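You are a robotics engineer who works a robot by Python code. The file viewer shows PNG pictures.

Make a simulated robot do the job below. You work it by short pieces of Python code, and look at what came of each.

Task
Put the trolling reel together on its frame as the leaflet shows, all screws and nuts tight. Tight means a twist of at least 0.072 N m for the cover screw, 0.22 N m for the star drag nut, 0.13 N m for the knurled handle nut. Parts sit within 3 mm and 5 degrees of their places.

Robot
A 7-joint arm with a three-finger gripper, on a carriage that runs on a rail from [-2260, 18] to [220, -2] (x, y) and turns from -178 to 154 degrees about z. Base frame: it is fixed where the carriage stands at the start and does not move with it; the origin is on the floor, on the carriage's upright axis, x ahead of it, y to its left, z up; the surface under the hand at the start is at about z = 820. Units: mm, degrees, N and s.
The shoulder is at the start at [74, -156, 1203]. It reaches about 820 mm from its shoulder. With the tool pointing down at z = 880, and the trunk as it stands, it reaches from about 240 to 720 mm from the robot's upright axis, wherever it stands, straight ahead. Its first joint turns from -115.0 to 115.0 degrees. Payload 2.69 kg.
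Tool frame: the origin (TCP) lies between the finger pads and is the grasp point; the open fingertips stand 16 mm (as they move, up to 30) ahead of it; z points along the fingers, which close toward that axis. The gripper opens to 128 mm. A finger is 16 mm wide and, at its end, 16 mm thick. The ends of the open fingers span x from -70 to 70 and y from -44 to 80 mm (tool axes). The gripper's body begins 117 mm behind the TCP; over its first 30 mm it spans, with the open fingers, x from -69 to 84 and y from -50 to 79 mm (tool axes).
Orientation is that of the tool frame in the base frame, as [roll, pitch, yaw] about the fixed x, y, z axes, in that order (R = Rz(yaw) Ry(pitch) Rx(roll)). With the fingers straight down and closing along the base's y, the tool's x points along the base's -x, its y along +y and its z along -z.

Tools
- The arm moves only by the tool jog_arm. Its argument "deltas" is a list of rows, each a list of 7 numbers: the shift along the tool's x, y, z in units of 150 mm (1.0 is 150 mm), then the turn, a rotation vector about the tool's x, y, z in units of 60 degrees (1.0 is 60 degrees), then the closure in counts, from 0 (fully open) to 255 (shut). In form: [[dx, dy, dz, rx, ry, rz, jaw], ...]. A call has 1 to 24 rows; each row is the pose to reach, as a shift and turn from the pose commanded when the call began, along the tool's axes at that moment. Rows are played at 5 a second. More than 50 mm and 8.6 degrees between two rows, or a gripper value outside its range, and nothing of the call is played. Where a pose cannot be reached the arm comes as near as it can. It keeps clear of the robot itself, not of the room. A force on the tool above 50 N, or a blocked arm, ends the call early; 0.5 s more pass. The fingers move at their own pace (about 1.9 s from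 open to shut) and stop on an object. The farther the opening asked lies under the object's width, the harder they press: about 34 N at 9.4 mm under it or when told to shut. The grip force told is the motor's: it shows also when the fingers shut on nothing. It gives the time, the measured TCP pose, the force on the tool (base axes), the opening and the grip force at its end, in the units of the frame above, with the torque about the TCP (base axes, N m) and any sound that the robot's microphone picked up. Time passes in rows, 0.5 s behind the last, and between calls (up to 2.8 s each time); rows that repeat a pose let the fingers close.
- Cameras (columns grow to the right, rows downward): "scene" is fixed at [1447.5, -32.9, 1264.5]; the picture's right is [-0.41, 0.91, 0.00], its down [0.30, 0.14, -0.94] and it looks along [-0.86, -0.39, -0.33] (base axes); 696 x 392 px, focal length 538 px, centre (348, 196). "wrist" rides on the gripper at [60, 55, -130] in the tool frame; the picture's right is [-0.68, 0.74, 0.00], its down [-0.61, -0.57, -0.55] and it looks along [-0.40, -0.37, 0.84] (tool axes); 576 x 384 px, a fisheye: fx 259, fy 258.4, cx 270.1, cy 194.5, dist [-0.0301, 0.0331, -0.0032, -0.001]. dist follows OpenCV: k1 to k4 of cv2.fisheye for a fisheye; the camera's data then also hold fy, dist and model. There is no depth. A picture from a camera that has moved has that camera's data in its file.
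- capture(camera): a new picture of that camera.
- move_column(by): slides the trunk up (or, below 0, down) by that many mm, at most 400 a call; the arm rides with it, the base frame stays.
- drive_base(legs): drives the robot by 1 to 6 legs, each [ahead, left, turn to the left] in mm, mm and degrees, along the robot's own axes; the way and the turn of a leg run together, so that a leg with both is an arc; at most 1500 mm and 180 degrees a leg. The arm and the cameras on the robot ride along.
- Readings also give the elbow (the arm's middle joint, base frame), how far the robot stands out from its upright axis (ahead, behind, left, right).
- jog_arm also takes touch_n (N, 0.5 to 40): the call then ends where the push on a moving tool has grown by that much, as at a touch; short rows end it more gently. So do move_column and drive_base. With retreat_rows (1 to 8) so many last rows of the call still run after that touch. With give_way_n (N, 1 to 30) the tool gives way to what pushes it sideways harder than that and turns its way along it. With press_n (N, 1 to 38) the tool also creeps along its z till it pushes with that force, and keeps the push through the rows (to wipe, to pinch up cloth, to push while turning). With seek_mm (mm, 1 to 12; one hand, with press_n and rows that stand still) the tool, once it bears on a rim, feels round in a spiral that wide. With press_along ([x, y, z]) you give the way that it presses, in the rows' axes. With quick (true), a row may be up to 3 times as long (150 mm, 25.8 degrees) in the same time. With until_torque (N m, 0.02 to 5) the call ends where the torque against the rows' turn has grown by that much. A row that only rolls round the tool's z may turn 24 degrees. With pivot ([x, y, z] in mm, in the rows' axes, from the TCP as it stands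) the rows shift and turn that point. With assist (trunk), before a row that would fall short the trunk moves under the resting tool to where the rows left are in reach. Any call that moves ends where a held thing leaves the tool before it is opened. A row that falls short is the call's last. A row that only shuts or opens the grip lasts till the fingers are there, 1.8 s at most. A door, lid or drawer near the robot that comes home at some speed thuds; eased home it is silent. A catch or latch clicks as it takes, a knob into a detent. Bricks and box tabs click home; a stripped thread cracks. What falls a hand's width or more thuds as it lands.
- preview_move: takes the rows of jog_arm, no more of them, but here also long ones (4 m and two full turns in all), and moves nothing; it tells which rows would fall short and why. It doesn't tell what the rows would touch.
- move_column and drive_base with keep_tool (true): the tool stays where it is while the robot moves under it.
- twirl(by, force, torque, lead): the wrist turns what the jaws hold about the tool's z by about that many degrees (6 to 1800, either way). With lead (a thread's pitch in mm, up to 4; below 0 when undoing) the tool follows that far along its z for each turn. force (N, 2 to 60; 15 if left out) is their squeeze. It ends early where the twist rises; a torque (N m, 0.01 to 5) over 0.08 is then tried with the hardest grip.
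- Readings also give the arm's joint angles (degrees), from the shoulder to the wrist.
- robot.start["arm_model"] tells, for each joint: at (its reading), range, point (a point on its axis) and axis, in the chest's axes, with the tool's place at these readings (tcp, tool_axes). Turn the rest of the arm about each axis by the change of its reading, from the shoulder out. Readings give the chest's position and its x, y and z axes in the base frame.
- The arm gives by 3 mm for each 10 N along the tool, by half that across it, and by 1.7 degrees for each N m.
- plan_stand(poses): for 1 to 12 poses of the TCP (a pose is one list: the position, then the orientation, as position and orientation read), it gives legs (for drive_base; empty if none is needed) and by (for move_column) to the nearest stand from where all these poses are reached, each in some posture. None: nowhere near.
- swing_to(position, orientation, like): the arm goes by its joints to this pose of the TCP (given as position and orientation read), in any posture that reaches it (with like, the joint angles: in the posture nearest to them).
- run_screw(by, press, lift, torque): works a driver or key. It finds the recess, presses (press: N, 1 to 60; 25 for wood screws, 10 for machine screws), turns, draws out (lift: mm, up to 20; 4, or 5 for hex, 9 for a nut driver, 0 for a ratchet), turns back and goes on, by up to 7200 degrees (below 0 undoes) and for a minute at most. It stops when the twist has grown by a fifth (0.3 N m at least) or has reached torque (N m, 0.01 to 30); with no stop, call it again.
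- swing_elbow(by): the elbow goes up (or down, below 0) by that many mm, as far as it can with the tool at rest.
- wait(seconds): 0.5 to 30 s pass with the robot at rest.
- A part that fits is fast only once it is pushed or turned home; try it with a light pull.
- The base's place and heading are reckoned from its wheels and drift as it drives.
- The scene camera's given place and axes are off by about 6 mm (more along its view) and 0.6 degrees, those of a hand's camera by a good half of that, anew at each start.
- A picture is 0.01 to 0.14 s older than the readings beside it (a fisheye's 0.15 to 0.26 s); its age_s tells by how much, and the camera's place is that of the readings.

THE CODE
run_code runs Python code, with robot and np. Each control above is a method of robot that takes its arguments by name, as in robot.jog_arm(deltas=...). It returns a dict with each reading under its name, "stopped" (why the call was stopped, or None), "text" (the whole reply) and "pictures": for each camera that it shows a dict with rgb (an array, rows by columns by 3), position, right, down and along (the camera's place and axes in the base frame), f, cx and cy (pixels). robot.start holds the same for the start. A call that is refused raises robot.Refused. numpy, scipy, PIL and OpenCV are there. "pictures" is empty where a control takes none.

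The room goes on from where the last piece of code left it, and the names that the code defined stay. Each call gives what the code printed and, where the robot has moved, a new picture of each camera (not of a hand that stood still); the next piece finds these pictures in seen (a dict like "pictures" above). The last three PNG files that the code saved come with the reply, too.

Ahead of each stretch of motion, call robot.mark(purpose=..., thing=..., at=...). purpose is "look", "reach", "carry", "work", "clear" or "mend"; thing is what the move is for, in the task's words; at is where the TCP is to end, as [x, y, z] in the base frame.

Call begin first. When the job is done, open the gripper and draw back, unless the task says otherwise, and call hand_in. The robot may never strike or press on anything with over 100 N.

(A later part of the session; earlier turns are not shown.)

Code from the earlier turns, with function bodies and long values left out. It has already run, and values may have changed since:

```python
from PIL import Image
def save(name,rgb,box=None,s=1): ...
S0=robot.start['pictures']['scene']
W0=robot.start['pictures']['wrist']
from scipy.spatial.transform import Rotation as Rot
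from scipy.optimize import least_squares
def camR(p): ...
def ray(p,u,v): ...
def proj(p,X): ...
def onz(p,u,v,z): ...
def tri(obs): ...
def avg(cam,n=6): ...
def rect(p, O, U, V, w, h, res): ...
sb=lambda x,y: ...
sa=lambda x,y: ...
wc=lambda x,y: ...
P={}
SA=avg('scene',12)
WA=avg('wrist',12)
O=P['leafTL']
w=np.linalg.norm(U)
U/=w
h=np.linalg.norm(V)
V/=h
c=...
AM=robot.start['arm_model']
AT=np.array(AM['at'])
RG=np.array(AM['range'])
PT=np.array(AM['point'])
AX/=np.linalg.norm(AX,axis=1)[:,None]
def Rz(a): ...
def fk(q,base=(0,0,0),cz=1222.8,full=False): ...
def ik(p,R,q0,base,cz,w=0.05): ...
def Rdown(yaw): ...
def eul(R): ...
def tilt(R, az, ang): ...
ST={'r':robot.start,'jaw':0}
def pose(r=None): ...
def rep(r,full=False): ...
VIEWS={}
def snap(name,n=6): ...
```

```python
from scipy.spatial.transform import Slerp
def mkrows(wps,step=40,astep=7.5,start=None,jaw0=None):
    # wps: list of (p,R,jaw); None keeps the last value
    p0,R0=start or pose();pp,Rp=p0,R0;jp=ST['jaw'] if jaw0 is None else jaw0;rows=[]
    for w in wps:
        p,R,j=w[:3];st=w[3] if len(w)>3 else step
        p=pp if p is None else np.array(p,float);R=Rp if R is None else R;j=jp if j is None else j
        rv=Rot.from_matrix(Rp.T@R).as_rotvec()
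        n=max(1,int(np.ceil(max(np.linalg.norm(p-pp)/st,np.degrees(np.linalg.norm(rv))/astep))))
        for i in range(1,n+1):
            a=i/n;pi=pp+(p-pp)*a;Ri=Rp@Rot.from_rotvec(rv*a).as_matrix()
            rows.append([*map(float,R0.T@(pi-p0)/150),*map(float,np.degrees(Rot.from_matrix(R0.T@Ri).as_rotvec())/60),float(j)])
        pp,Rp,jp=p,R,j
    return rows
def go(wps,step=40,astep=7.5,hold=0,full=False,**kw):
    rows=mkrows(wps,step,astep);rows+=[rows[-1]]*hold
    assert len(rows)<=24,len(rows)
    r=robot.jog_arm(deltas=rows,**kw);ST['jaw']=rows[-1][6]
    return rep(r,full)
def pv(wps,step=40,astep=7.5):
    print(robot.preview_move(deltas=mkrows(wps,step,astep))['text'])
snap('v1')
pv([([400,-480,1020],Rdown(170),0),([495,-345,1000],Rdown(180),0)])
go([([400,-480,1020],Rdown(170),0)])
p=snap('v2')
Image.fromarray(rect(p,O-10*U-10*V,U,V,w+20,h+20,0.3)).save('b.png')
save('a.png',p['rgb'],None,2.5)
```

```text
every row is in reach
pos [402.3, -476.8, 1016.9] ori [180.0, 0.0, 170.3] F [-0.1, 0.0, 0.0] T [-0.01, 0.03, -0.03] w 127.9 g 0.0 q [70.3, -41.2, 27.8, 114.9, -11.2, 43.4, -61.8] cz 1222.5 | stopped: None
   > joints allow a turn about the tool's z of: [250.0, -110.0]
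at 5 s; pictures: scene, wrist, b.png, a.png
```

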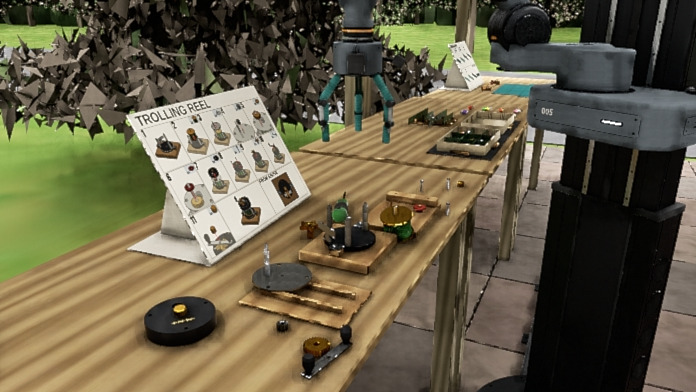

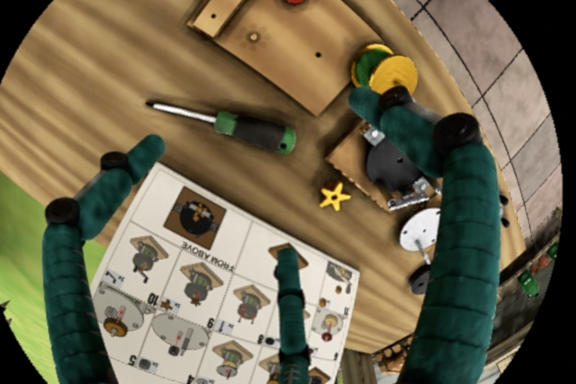

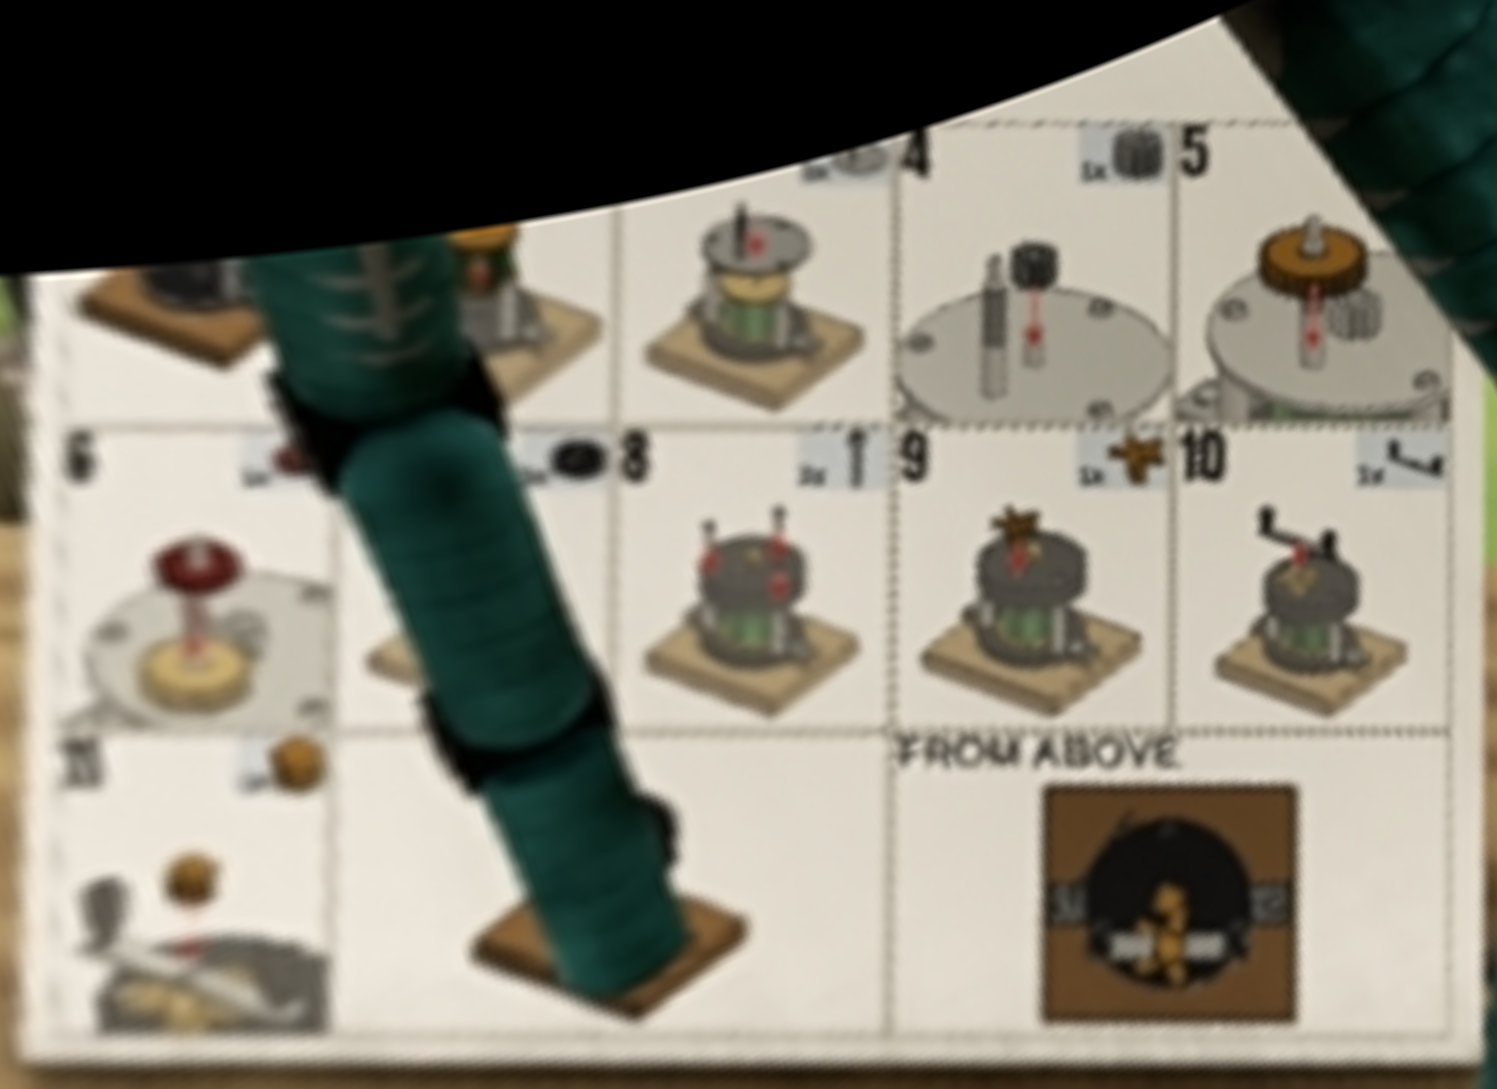

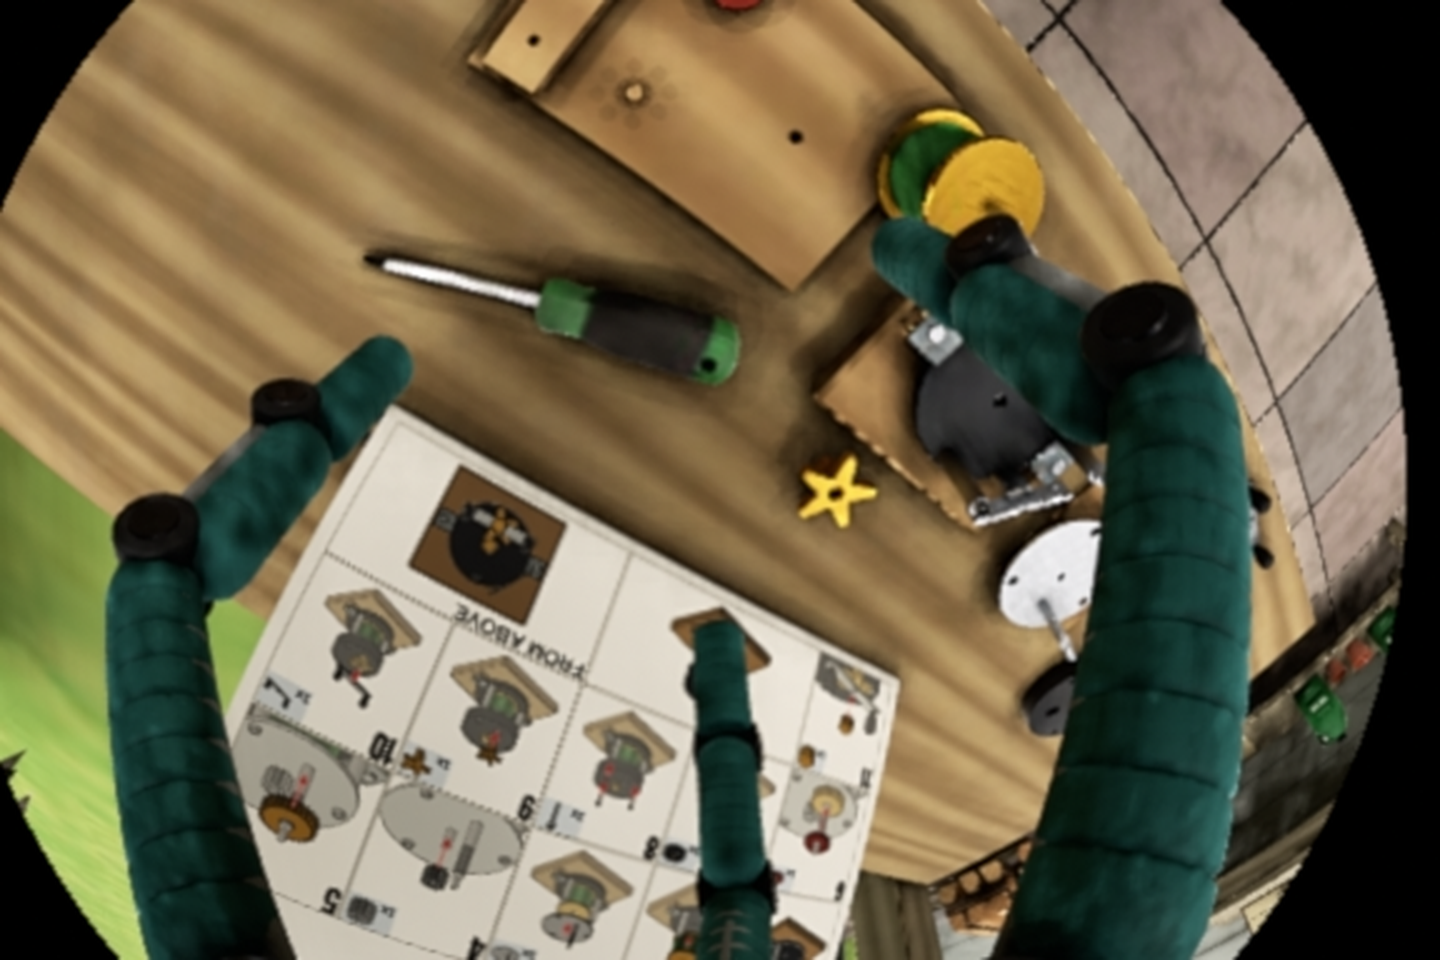

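```python
r=robot.capture(camera='wrist');print(r.keys());print(r['text'])
for k,p in VIEWS.items():
    print(k,p['tcp'],p['Rt'].T@(p['position']-p['tcp']),(camR(p)@p['Rt']).round(4).ravel()*100)
print(fk(ST['r']['joint angles'],(216,-1.2,-31.11),1222.5))
```

```text
dict_keys(['stopped', 'text', 'taken', 'pictures'])
taken
start [ 254.8 -481.8 1167.1] [  59.3   56.4 -128.9] [-67.66  73.64  -0.11 -61.48 -56.57 -54.96 -40.53 -37.12  83.54]
v1 [ 184.1 -545.7 1167.3] [  58.9    55.51 -129.  ] [-67.53  73.75  -0.13 -61.68 -56.58 -54.71 -40.43 -36.86  83.71]
v2 [ 402.3 -476.8 1016.9] [  60.29   55.33 -128.9 ] [-67.66  73.63  -0.05 -61.55 -56.6  -54.86 -40.42 -37.08  83.61]
(array([ 402.37, -475.86, 1016.06]), array([[-0.99,  0.17,  0.  ],
       [ 0.17,  0.99,  0.  ],
       [ 0.  ,  0.  , -1.  ]]))
at 5 s; pictures: none, as the robot has not moved
```

```python
go([([500,-350,985],Rdown(180),0)])
p=snap('v3')
save('a.png',p['rgb'],None,2.5)
print(p['tcp'],p['Rt'].T@(p['position']-p['tcp']))
```

```text
pos [497.3, -353.1, 988.3] ori [179.9, -0.1, 179.6] F [-0.6, -0.3, -0.2] T [0.04, 0.0, 0.03] w 127.9 g 0.1 q [59.9, -55.9, 25.3, 129.6, -7.4, 29.2, -42.3] cz 1219.5 | stopped: None
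   > joints allow a turn about the tool's z of: [220.0, -130.0]
[ 497.3 -353.1  988.3] [  59.71   55.61 -129.6 ]
at 7 s; pictures: scene, wrist, a.png
```

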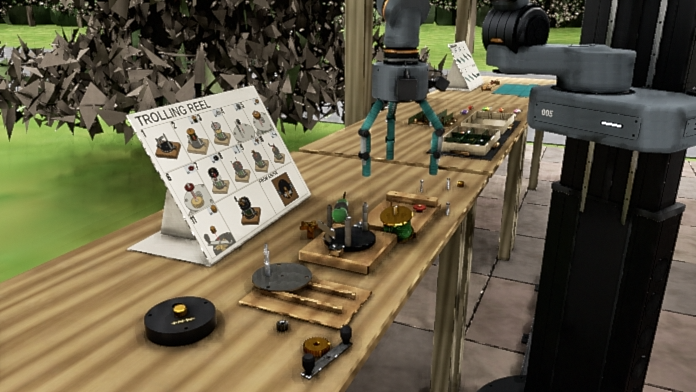

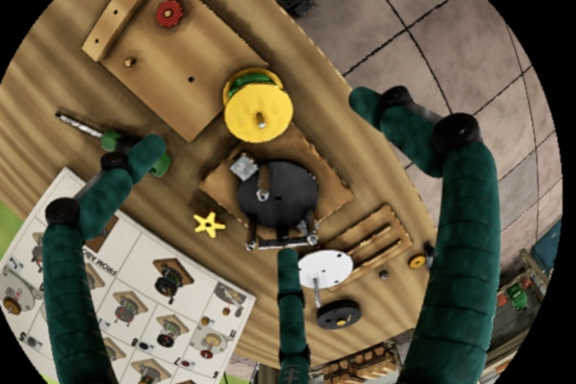

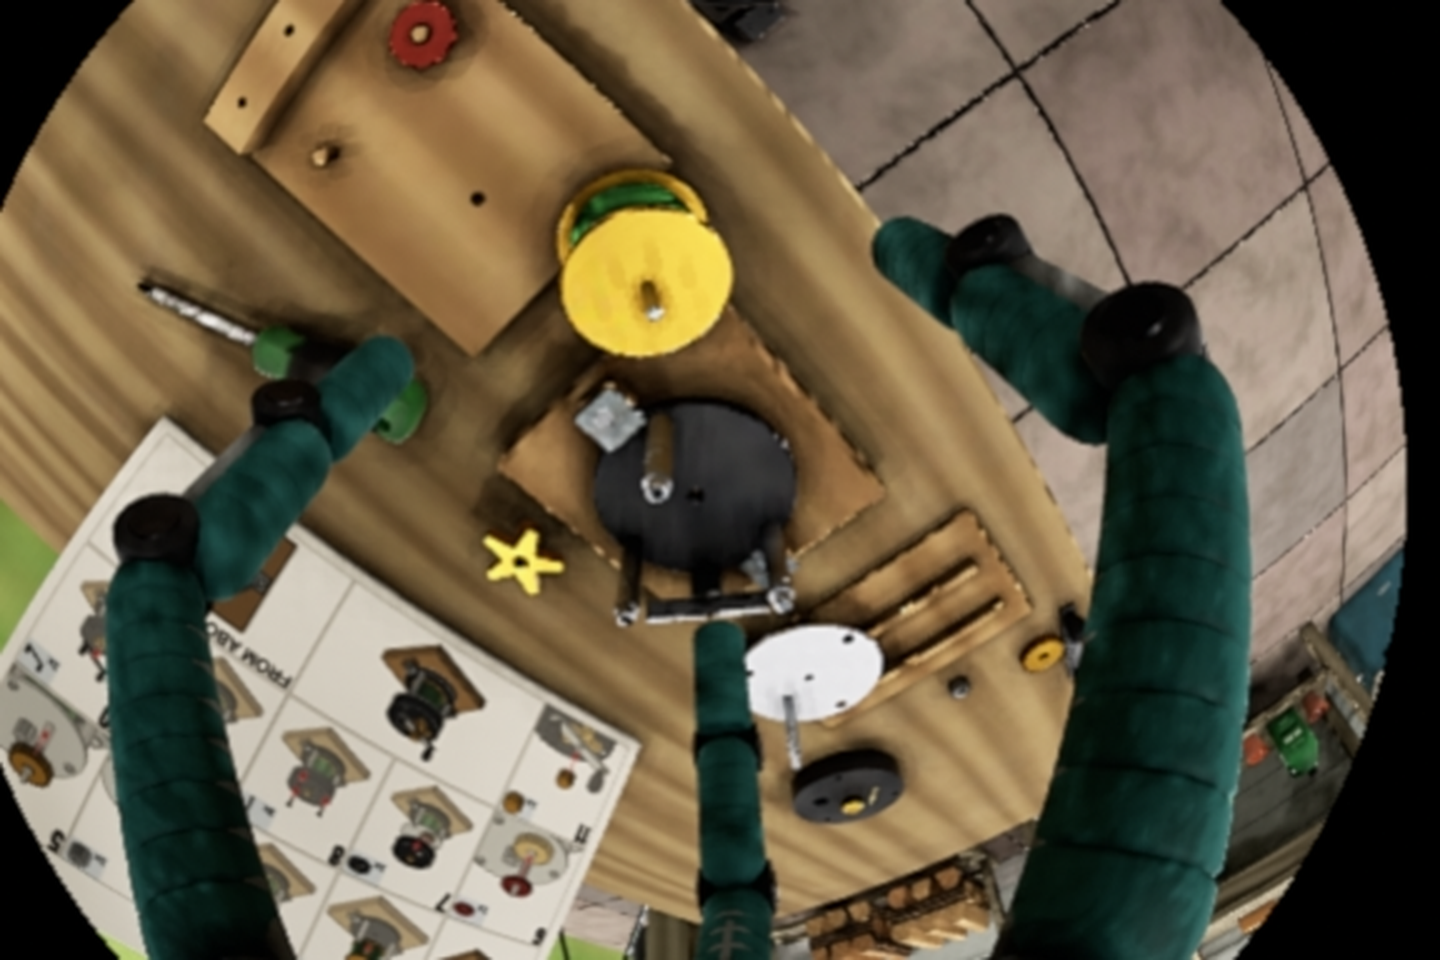

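```python
from PIL import ImageDraw
def zoom(p,box,s,marks=None,gamma=1.0,grid=10):
    rgb=np.clip(p['rgb'],0,255)
    if gamma!=1: rgb=255*(rgb/255.)**gamma
    im=Image.fromarray(rgb.astype('uint8')).crop(box);im=im.resize((int(im.width*s),int(im.height*s)),Image.BICUBIC)
    d=ImageDraw.Draw(im)
    if grid:
        for x in range((box[0]//grid+1)*grid,box[2],grid):
            X=(x-box[0]+.5)*s;d.line([X,0,X,8],fill=(0,255,255));d.text((X-8,9),str(x),fill=(0,255,255))
        for y in range((box[1]//grid+1)*grid,box[3],grid):
            Y=(y-box[1]+.5)*s;d.line([0,Y,8,Y],fill=(0,255,255));d.text((10,Y-5),str(y),fill=(0,255,255))
    for m in (marks or []):
        m=np.asarray(m,float)
        if m.ndim==1:
            X,Y=(m-box[:2]+.5)*s;d.line([X-6,Y,X+6,Y],fill=(255,0,255));d.line([X,Y-6,X,Y+6],fill=(255,0,255))
        else:
            for q in (m-box[:2]+.5)*s: d.ellipse([q[0]-.8,q[1]-.8,q[0]+.8,q[1]+.8],fill=(255,0,255))
    return im
def unz(box,s): return lambda x,y:(box[0]+x/s-.5,box[1]+y/s-.5)
ST['cmd']=(np.array([497.6,-353.15,988.15]),Rdown(179.68))
zoom(VIEWS['v3'],(180,55,380,275),6,gamma=.7).save('a.png')
SB=avg('scene',8)
zoom(SB,(290,180,430,280),10,gamma=.7).save('b.png')
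zoom(VIEWS['v2'],(300,30,460,270),6,gamma=.7).save('c.png')
```

```text
at 7 s; pictures: a.png, b.png, c.png
```

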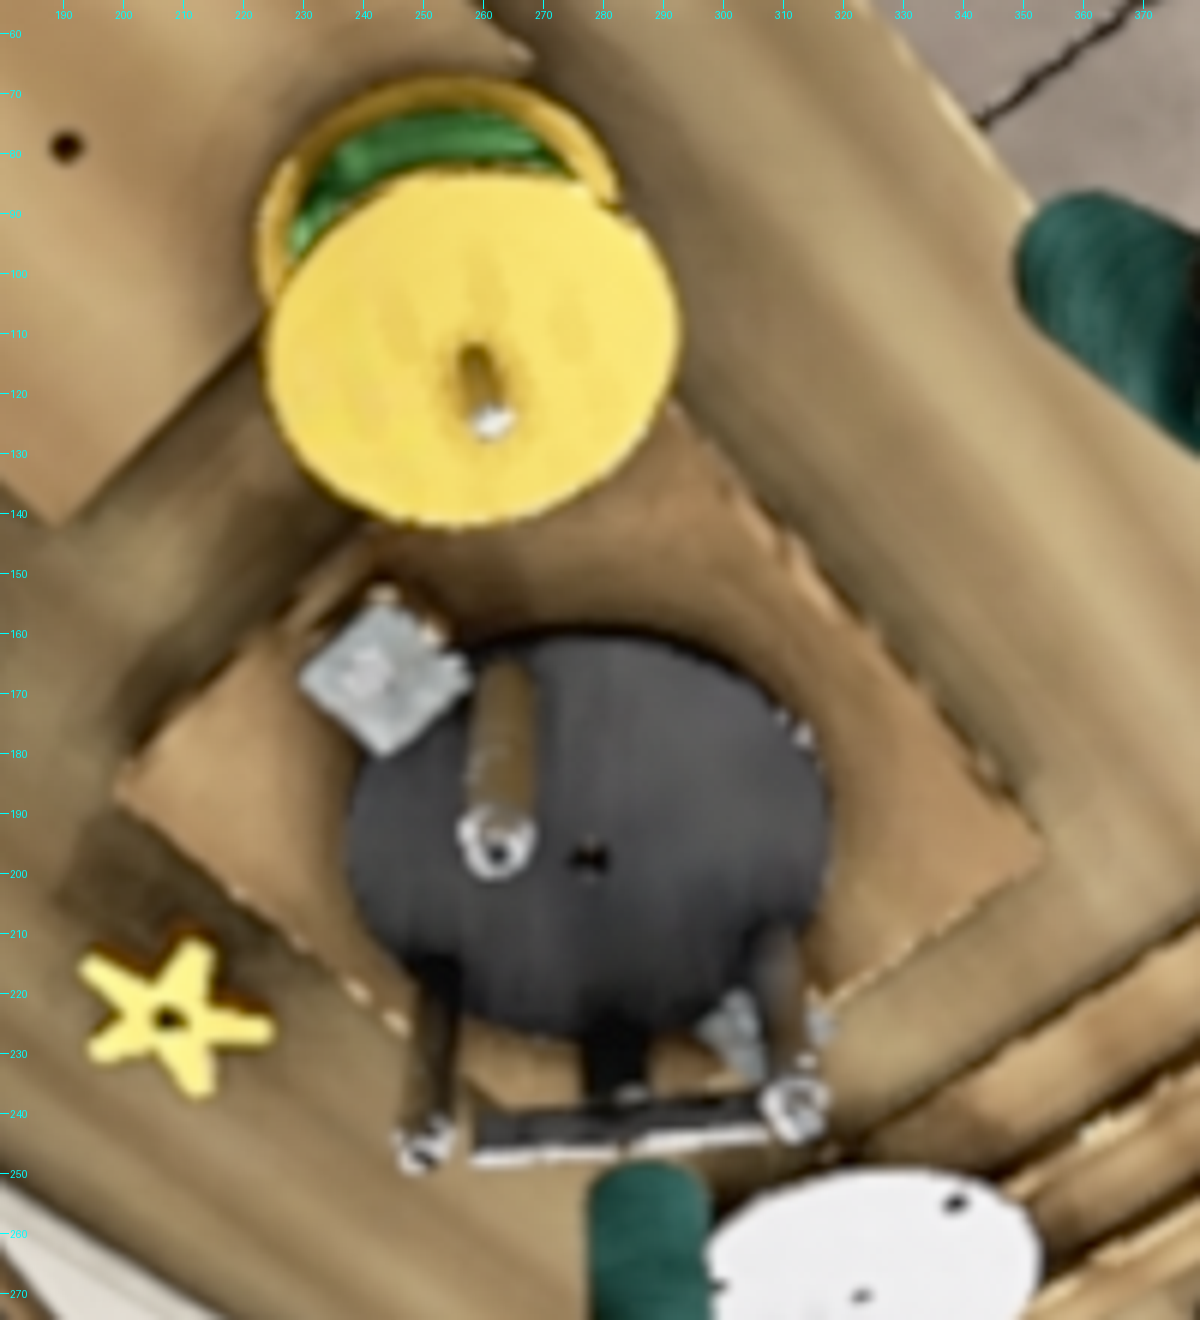

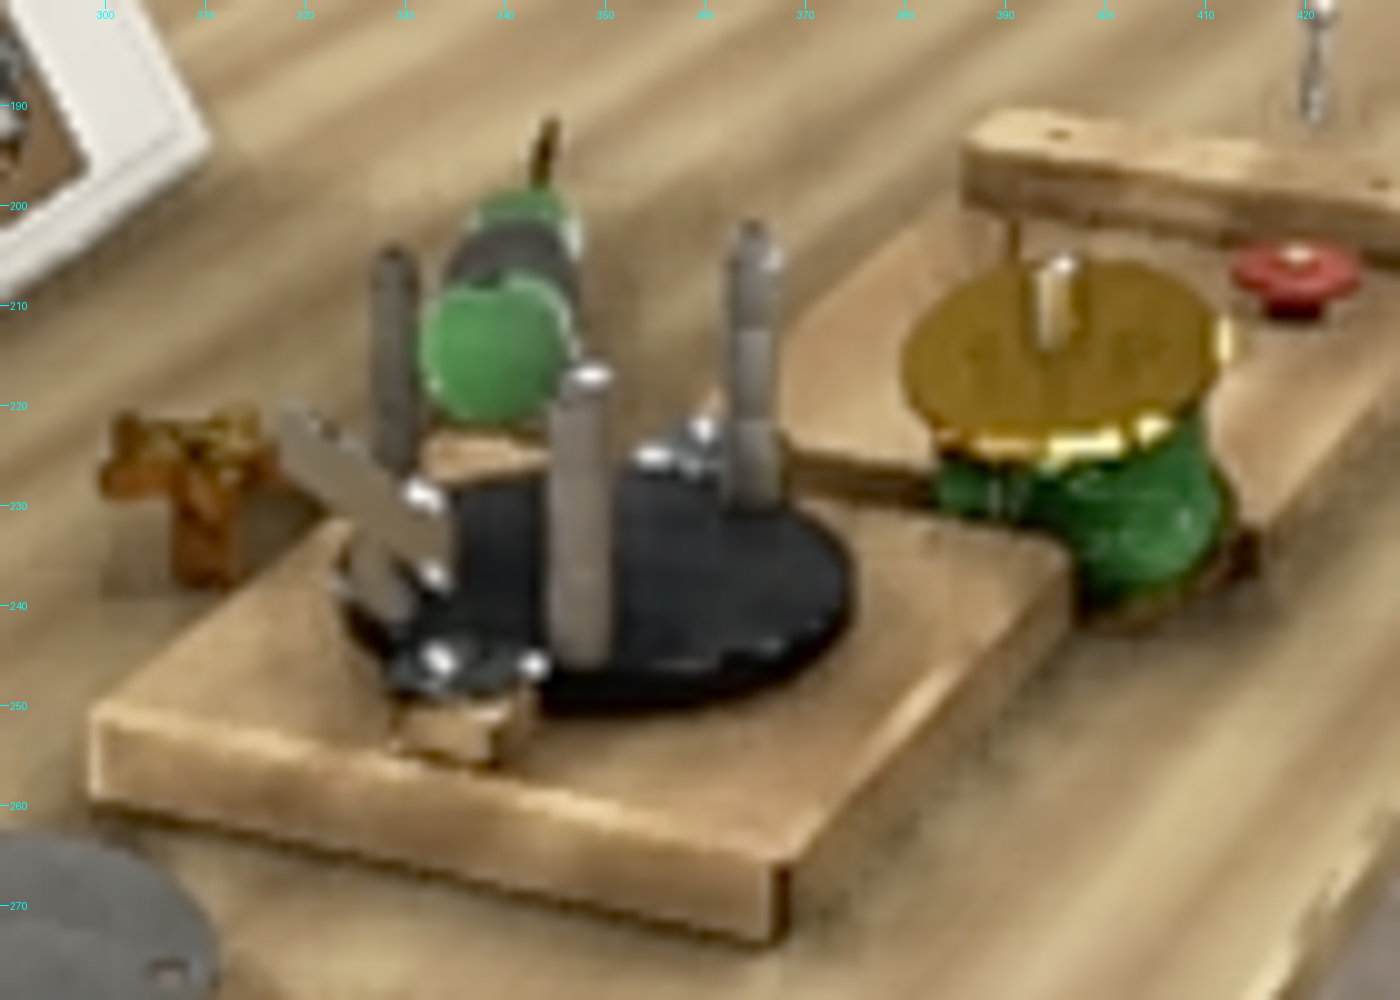

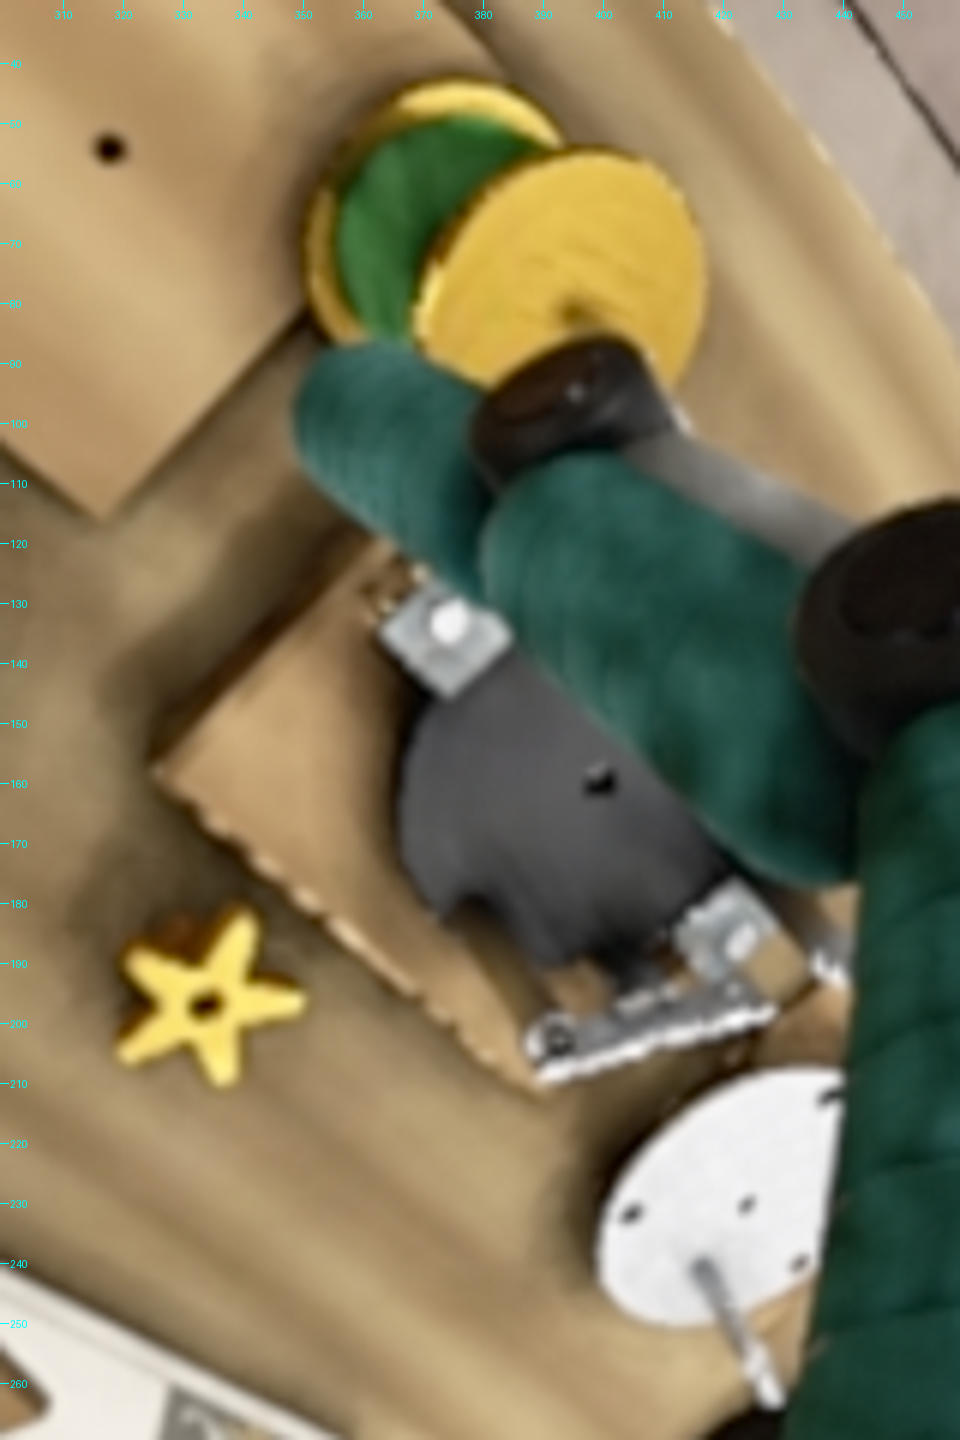

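```python
MT0=np.mean([p['Rt'].T@(p['position']-p['tcp']) for p in VIEWS.values()],0)
MR0=Rot.from_matrix([(camR(p)@p['Rt']) for p in VIEWS.values()]).mean().as_matrix()   # rows: cam axes in tool frame
MT,MR=MT0.copy(),MR0.copy()
def orth(M):
    u,s,v=np.linalg.svd(M);return u@v
def toolpose(p):
    # mean of the two noisy reports of the tool's pose
    Rt2=orth(camR(p)).T@MR0;Rt=orth(Rt2+p['Rt']);t2=p['position']-Rt@MT0
    return (t2+p['tcp'])/2,Rt
def mkcam(p,t,Rt,mt,mr):
    q=dict(p);C=mr@Rt.T;q['position']=t+Rt@mt;q['right'],q['down'],q['along']=C;return q
def blob(p,u,v,r=3,sign=-1):
    g=p['rgb'].mean(2)*sign
    for it in range(4):
        x0,y0=int(round(u)),int(round(v));yy,xx=np.mgrid[y0-r-1:y0+r+2,x0-r-1:x0+r+2]
        w=g[yy,xx];m=np.hypot(xx-u,yy-v)<=r+.5;w=np.clip(w-(np.percentile(w[m],50)*.7+w[m].max()*.3),0,None)*m
        u,v=(w*xx).sum()/w.sum(),(w*yy).sum()/w.sum()
    return u,v
f25=unz((0,0),2.5);za=unz((180,55),6);zc=unz((300,30),6);zs=unz((290,180),10)
OBS={}
def add(view,d,b=()):
    p=VIEWS[view] if view!='scene' else SA
    for k,uv in d.items():
        if k in b: uv=blob(p,*uv)
        OBS.setdefault(k,{})[view]=(np.array(uv),0.35 if k in b else 0.7)
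BL=('trayhole','blk1','blk2','blk3','star','framehole','plC','plY','plX','plM','drvhole','gear')
add('v3',dict(trayhole=za(66,146),blk1=f25(242,102),blk2=f25(289,30),peg=f25(320,157),wpeg=f25(420,33),star=za(168,1018),framehole=za(590,858),plC=za(862,1297),plY=za(956,1203),plX=f25(844,704),
 pA=za(497,848),pB=za(798,1108),pC=za(428,1150),stMM=za(112,793),stPP=za(1048,855),lBR=f25(165,417),lBL=f25(641,744),tip=f25(141,285),gear=f25(1043,654),trayc=za(55,530),spooltop=za(492,424),pinion=f25(960,688),knob=f25(853,807)),BL)
add('v2',dict(trayhole=zc(110,148),blk1=f25(533,40),peg=f25(635,92),star=zc(205,1005),framehole=zc(600,783),plC=zc(746,1204),plM=zc(631,1214),plX=zc(800,1263),pC=zc(558,1042),stMM=zc(150,770),lBR=f25(393,404),lBL=f25(900,682),tip=f25(364,257),drvhole=f25(708,365),trayc=zc(100,522),shafttop=zc(775,1400)),BL)
add('start',dict(blk1=wc(585,281),blk2=wc(647,231),blk3=wc(711,184),peg=wc(653,348),wpeg=wc(762,270),star=wc(732,712),framehole=wc(885,654),plC=wc(911,823),plM=wc(866,820),plY=wc(950,785),tip=wc(350,422),drvhole=wc(657,586),lBR=wc(331,567),lBL=wc(738,907),lTR=wc(63,1047),lTL=wc(630,1280),stMM=wc(730,626),trayc=wc(735,533),screwA=wc(800,152),screwB=wc(457,63),pinion=wc(1019,838),shafttop=wc(915,900),knob=wc(914,973)),BL)
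z6=unz((130,280),6)
add('scene',dict(blk1=zs(1060,133),blk3=zs(1382,183),wpeg=zs(1298,255),stPP=zs(778,865),pA=zs(752,230),pB=zs(585,370),pC=zs(395,252),spooltop=zs(1058,262),tip=zs(552,118),plC=sb(260,553),plY=sb(387,560),plX=sb(191,609),plM=sb(244,496),
 lBR=sa(1148,715),lBL=sa(540,1145),lTR=sa(803,62),lTL=sa(38,243),gear=z6(1118,380),pinion=z6(914,256),knob=z6(299,170),screwA=sb(1089,190),screwB=sb(959,77),shafttop=sb(180,395)),('plC','plY','plX','plM'))
CAM={};PTS={}
def ba(extra=None,verbose=True):
    global MT,MR,SC
    vs=sorted({v for o in OBS.values() for v in o if v!='scene'});ks=[k for k in OBS if len(OBS[k])>1]
    tp={v:toolpose(VIEWS[v]) for v in vs}
    def cams(x):
        mt=MT0+x[:3];mr=MR0@Rot.from_rotvec(np.radians(x[3:6])).as_matrix()
        s=dict(SA);s['position']=SA['position']+x[6:9];s['right'],s['down'],s['along']=orth(camR(SA))@Rot.from_rotvec(np.radians(x[9:12])).as_matrix()
        C={'scene':s}
        for i,v in enumerate(vs):
            d=x[12+6*i:18+6*i];t,Rt=tp[v];C[v]=mkcam(VIEWS[v],t+d[:3],Rot.from_rotvec(np.radians(d[3:])).as_matrix()@Rt,mt,mr)
        return C,mt,mr
    n=12+6*len(vs);C,_,_=cams(np.zeros(n))
    X0=np.array([tri([(C[v],*o[0]) for v,o in OBS[k].items()])[0] for k in ks])
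    sig=np.r_[[2.5]*3,[.3]*3,[6]*3,[.6]*3,np.concatenate([[5,5,.5,.08,.08,.6] if v=='start' else [.5]*3+[.08]*3 for v in vs])]
    def f(x):
        C,mt,mr=cams(x);X=x[n:].reshape(-1,3);r=[x[:n]/sig]
        for v in C:
            idx=[i for i,k in enumerate(ks) if v in OBS[k]]
            if idx: r.append(((proj(C[v],X[idx])-np.array([OBS[ks[i]][v][0] for i in idx]))/np.array([[OBS[ks[i]][v][1]] for i in idx])).ravel())
        if extra: r.append(extra(mt,mr,C,dict(zip(ks,X))))
        return np.concatenate(r)
    s=least_squares(f,np.r_[np.zeros(n),X0.ravel()],loss='soft_l1',f_scale=1.5)
    C,MT,MR=cams(s.x);CAM.update(C);SC=C['scene'];PTS.update(zip(ks,s.x[n:].reshape(-1,3)))
    sd=np.sqrt(np.diag(np.linalg.inv(s.jac.T@s.jac)))
    print('mount',MT,s.x[:6],'sd',sd[:6],'scene',s.x[6:12],'cost',s.cost,len(s.fun)-len(s.x))
    if verbose:
        for i,v in enumerate(vs): print(v,s.x[12+6*i:18+6*i])
        for k in ks: print(k,PTS[k].round(1),{v:(proj(C[v],PTS[k])-o[0]).round(1).tolist() for v,o in OBS[k].items()})
ba()
def circ(c,r,R=np.eye(3),n=72):
    a=np.linspace(0,2*np.pi,n,endpoint=False);return np.asarray(c)+np.c_[r*np.cos(a),r*np.sin(a),0*a]@R.T
def toolcam(p,mt=None,mr=None): return mkcam(p,np.zeros(3),np.eye(3),MT if mt is None else mt,MR if mr is None else mr)
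tc=toolcam(VIEWS['v3']);mk=[]
for az in (90,210,330):
    cc=np.array([72*np.cos(np.radians(az)),72*np.sin(np.radians(az)),0])
    for z in (-10,0,8): mk.append(proj(tc,circ(cc+[0,0,z],8,n=36)))
    mk.append(proj(tc,cc+[0,0,16]))
mk.append(proj(tc,[0,0,0]));mk.append(proj(tc,[0,0,30]))
zoom(VIEWS['v3'],(80,60,440,330),4,mk,gamma=.7).save('a.png')
```

```text
mount [  59.72   55.17 -128.45] [ 0.17 -0.54  0.65 -0.22 -0.02 -0.14] sd [2.25 2.27 2.47 0.25 0.22 0.21] scene [-4.77  5.57  4.06 -0.1  -0.07  0.16] cost 105.88106162894995 77
start [-1.19  1.67  0.39  0.   -0.12 -0.03]
v2 [ 0.09  0.23 -0.65  0.03  0.05 -0.06]
v3 [-0.05 -0.29  0.12 -0.04  0.04  0.05]
trayhole [ 401.6 -386.3  832.7] {'v3': [0.0, 0.1], 'v2': [-0.0, -0.1]}
blk1 [ 280.3 -420.6  849.2] {'v3': [-0.0, 0.1], 'v2': [0.1, -0.1], 'start': [-0.2, -0.1], 'scene': [0.1, -0.2]}
blk2 [ 280.8 -380.2  849.7] {'v3': [-0.0, 0.1], 'start': [0.1, -0.1]}
peg [ 331.  -416.   845.9] {'v3': [0.1, -0.3], 'v2': [-0.4, 0.3], 'start': [0.5, 0.1]}
wpeg [ 333.  -345.2  846.3] {'v3': [-0.1, 0.1], 'start': [0.2, -0.2], 'scene': [0.0, 0.1]}
star [ 543.  -514.9  850.5] {'v3': [-0.0, 0.2], 'v2': [0.2, -0.2], 'start': [-0.3, 0.0]}
framehole [ 574.  -412.8  854. ] {'v3': [0.0, 0.2], 'v2': [-0.1, -0.1], 'start': [0.0, -0.2]}
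plC [ 743.1 -462.7  839.8] {'v3': [-0.2, 0.1], 'v2': [0.2, -0.1], 'start': [0.2, -0.4], 'scene': [-0.2, -0.0]}
plY [ 729.4 -421.1  840.3] {'v3': [0.1, -0.0], 'start': [-4.0, 3.8], 'scene': [0.5, 0.1]}
plX [ 797.6 -456.4  840.6] {'v3': [3.0, -3.3], 'v2': [-0.9, 1.3], 'scene': [-0.0, -0.2]}
pA [ 532.6 -397.5  910.8] {'v3': [-0.0, 0.0], 'scene': [0.1, 0.0]}
pB [ 612.  -397.4  910. ] {'v3': [-0.0, 0.1], 'scene': [0.1, 0.1]}
pC [ 572.4 -454.8  909.9] {'v3': [-0.5, -0.3], 'v2': [0.6, 0.6], 'scene': [0.3, 0.5]}
stMM [ 497.3 -482.9  838.3] {'v3': [-0.2, -1.0], 'v2': [0.4, 0.7], 'start': [-0.2, 0.2]}
stPP [ 650.3 -343.3  839.1] {'v3': [0.0, -0.0], 'scene': [-0.0, -0.0]}
lBR [ 313.  -634.2  825.6] {'v3': [-0.4, 0.0], 'v2': [0.1, 0.2], 'start': [0.2, -0.4], 'scene': [-0.2, 0.2]}
lBL [ 738.1 -618.4  823.8] {'v3': [-0.1, 0.2], 'v2': [-0.3, -0.8], 'start': [0.5, 0.6], 'scene': [-0.1, -0.0]}
tip [ 258.3 -564.1  825. ] {'v3': [-0.6, 0.1], 'v2': [0.8, 0.3], 'start': [-0.3, -0.5], 'scene': [0.3, 0.1]}
gear [ 880.5 -326.3  830.2] {'v3': [-0.0, 0.0], 'scene': [0.0, 0.0]}
trayc [ 451.  -447.1  833.4] {'v3': [-0.0, -0.0], 'v2': [0.3, -0.3], 'start': [-0.6, 0.6]}
spooltop [ 484.4 -352.8  895.3] {'v3': [0.2, -0.3], 'scene': [-0.8, -0.2]}
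pinion [ 855.8 -394.7  830.5] {'v3': [-0.5, 0.3], 'start': [0.3, 0.5], 'scene': [0.4, 0.3]}
knob [ 913.8 -533.7  852.3] {'v3': [-0.4, 0.4], 'start': [0.6, -0.4], 'scene': [-0.0, 0.1]}
plM [ 708.2 -489.6  839.5] {'v2': [-0.5, -0.5], 'start': [3.0, 3.9], 'scene': [-0.1, -0.0]}
drvhole [ 437.5 -499.1  853.4] {'v2': [0.0, -0.0], 'start': [-0.0, 0.0]}
shafttop [ 750.8 -487.   897.6] {'v2': [-0.1, -0.2], 'start': [0.5, -0.4], 'scene': [-0.4, -0.2]}
blk3 [ 281.9 -339.7  848.2] {'start': [-0.0, 0.0], 'scene': [0.3, -0.0]}
lTR [ 319.  -783.2 1088.9] {'start': [-0.0, 0.1], 'scene': [0.0, 0.1]}
lTL [ 743.2 -768.2 1089.2] {'start': [0.0, -0.2], 'scene': [-0.0, -0.1]}
screwA [ 295.8 -291.   848.3] {'start': [0.2, -0.2], 'scene': [-0.3, 0.1]}
screwB [ 158.9 -393.   849.6] {'start': [-0.0, 0.0], 'scene': [0.0, -0.0]}
at 7 s; pictures: a.png
```

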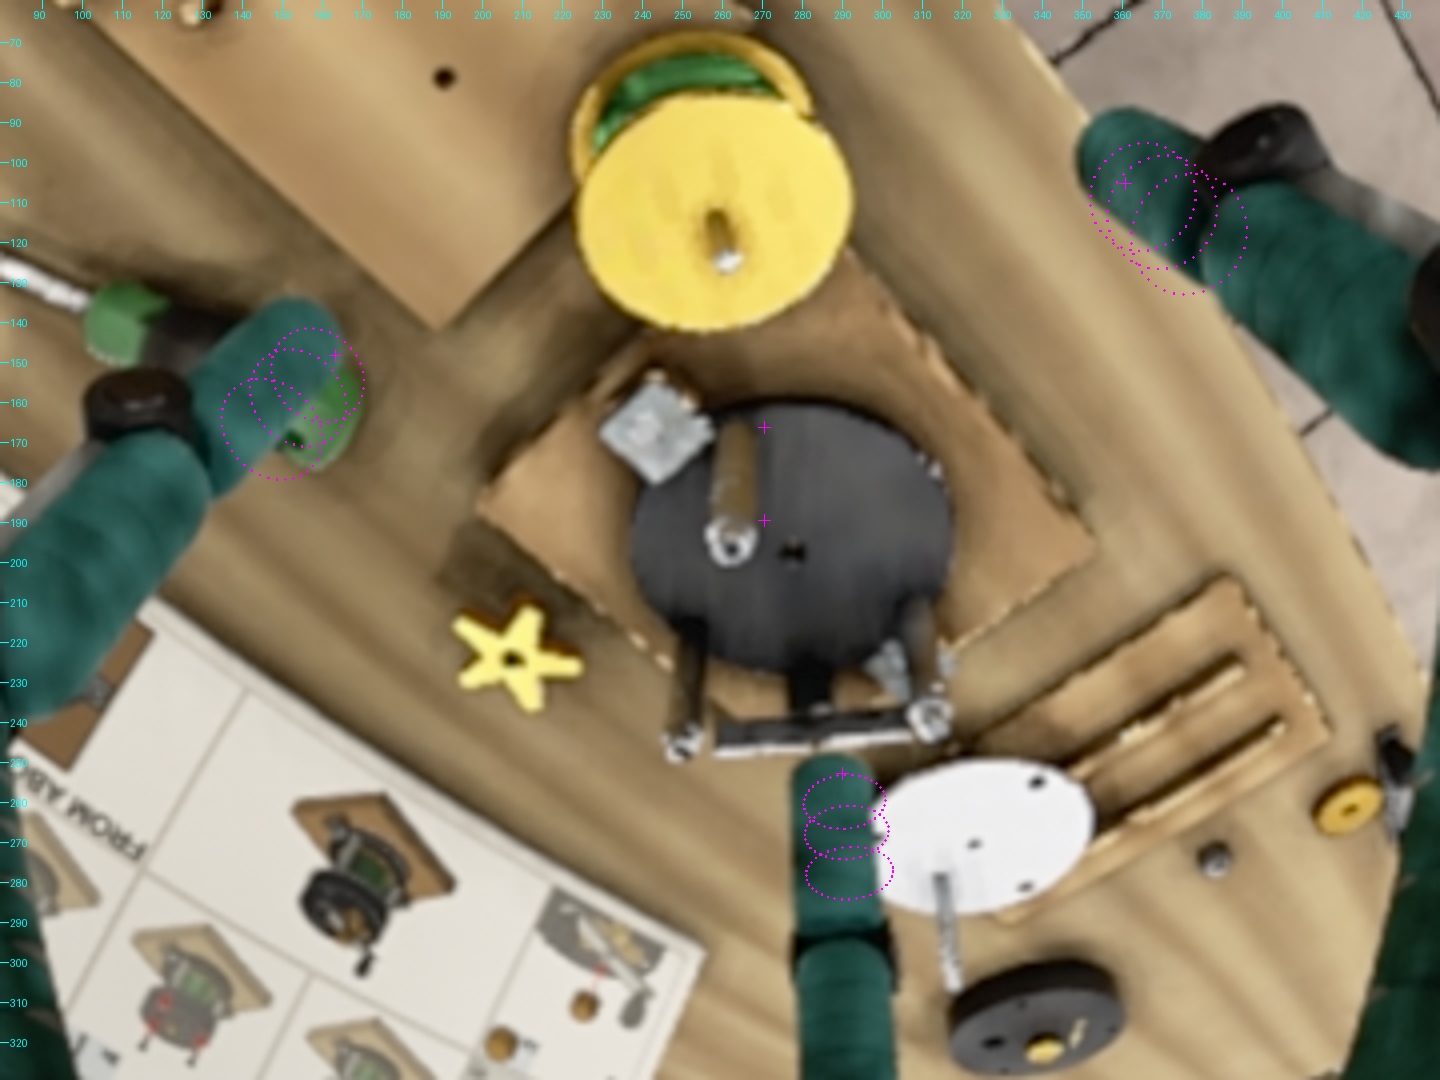

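```python
from scipy import ndimage as ndi
OBS['plY']['start']=(np.array(wc(950,785)),.7);OBS['plM']['start']=(np.array(wc(866,820)),.7);OBS['plX']['v3']=(np.array(f25(844,704)),.7);OBS['plX']['v2']=(np.array(zc(800,1263)),.7)
ims=[zoom(VIEWS['start'],(115,120,185,200),7,gamma=.7),zoom(VIEWS['v2'],(115,120,185,200),7,gamma=.7),zoom(VIEWS['v3'],(335,70,405,150),7,gamma=.7),
zoom(VIEWS['v1'],(255,235,325,315),7,gamma=.7),zoom(VIEWS['v2'],(255,235,325,315),7,gamma=.7),zoom(VIEWS['start'],(335,70,405,150),7,gamma=.7)]
def mont(ims,nc,name):
    w=max(i.width for i in ims);h=max(i.height for i in ims);M=Image.new('RGB',(w*nc,h*((len(ims)+nc-1)//nc)))
    for i,im in enumerate(ims): M.paste(im,(w*(i%nc),h*(i//nc)))
    M.save(name)
mont(ims,3,'a.png')
zoom(SB,(340,60,460,185),9,gamma=.7).save('b.png')
```

```text
at 7 s; pictures: a.png, b.png
```

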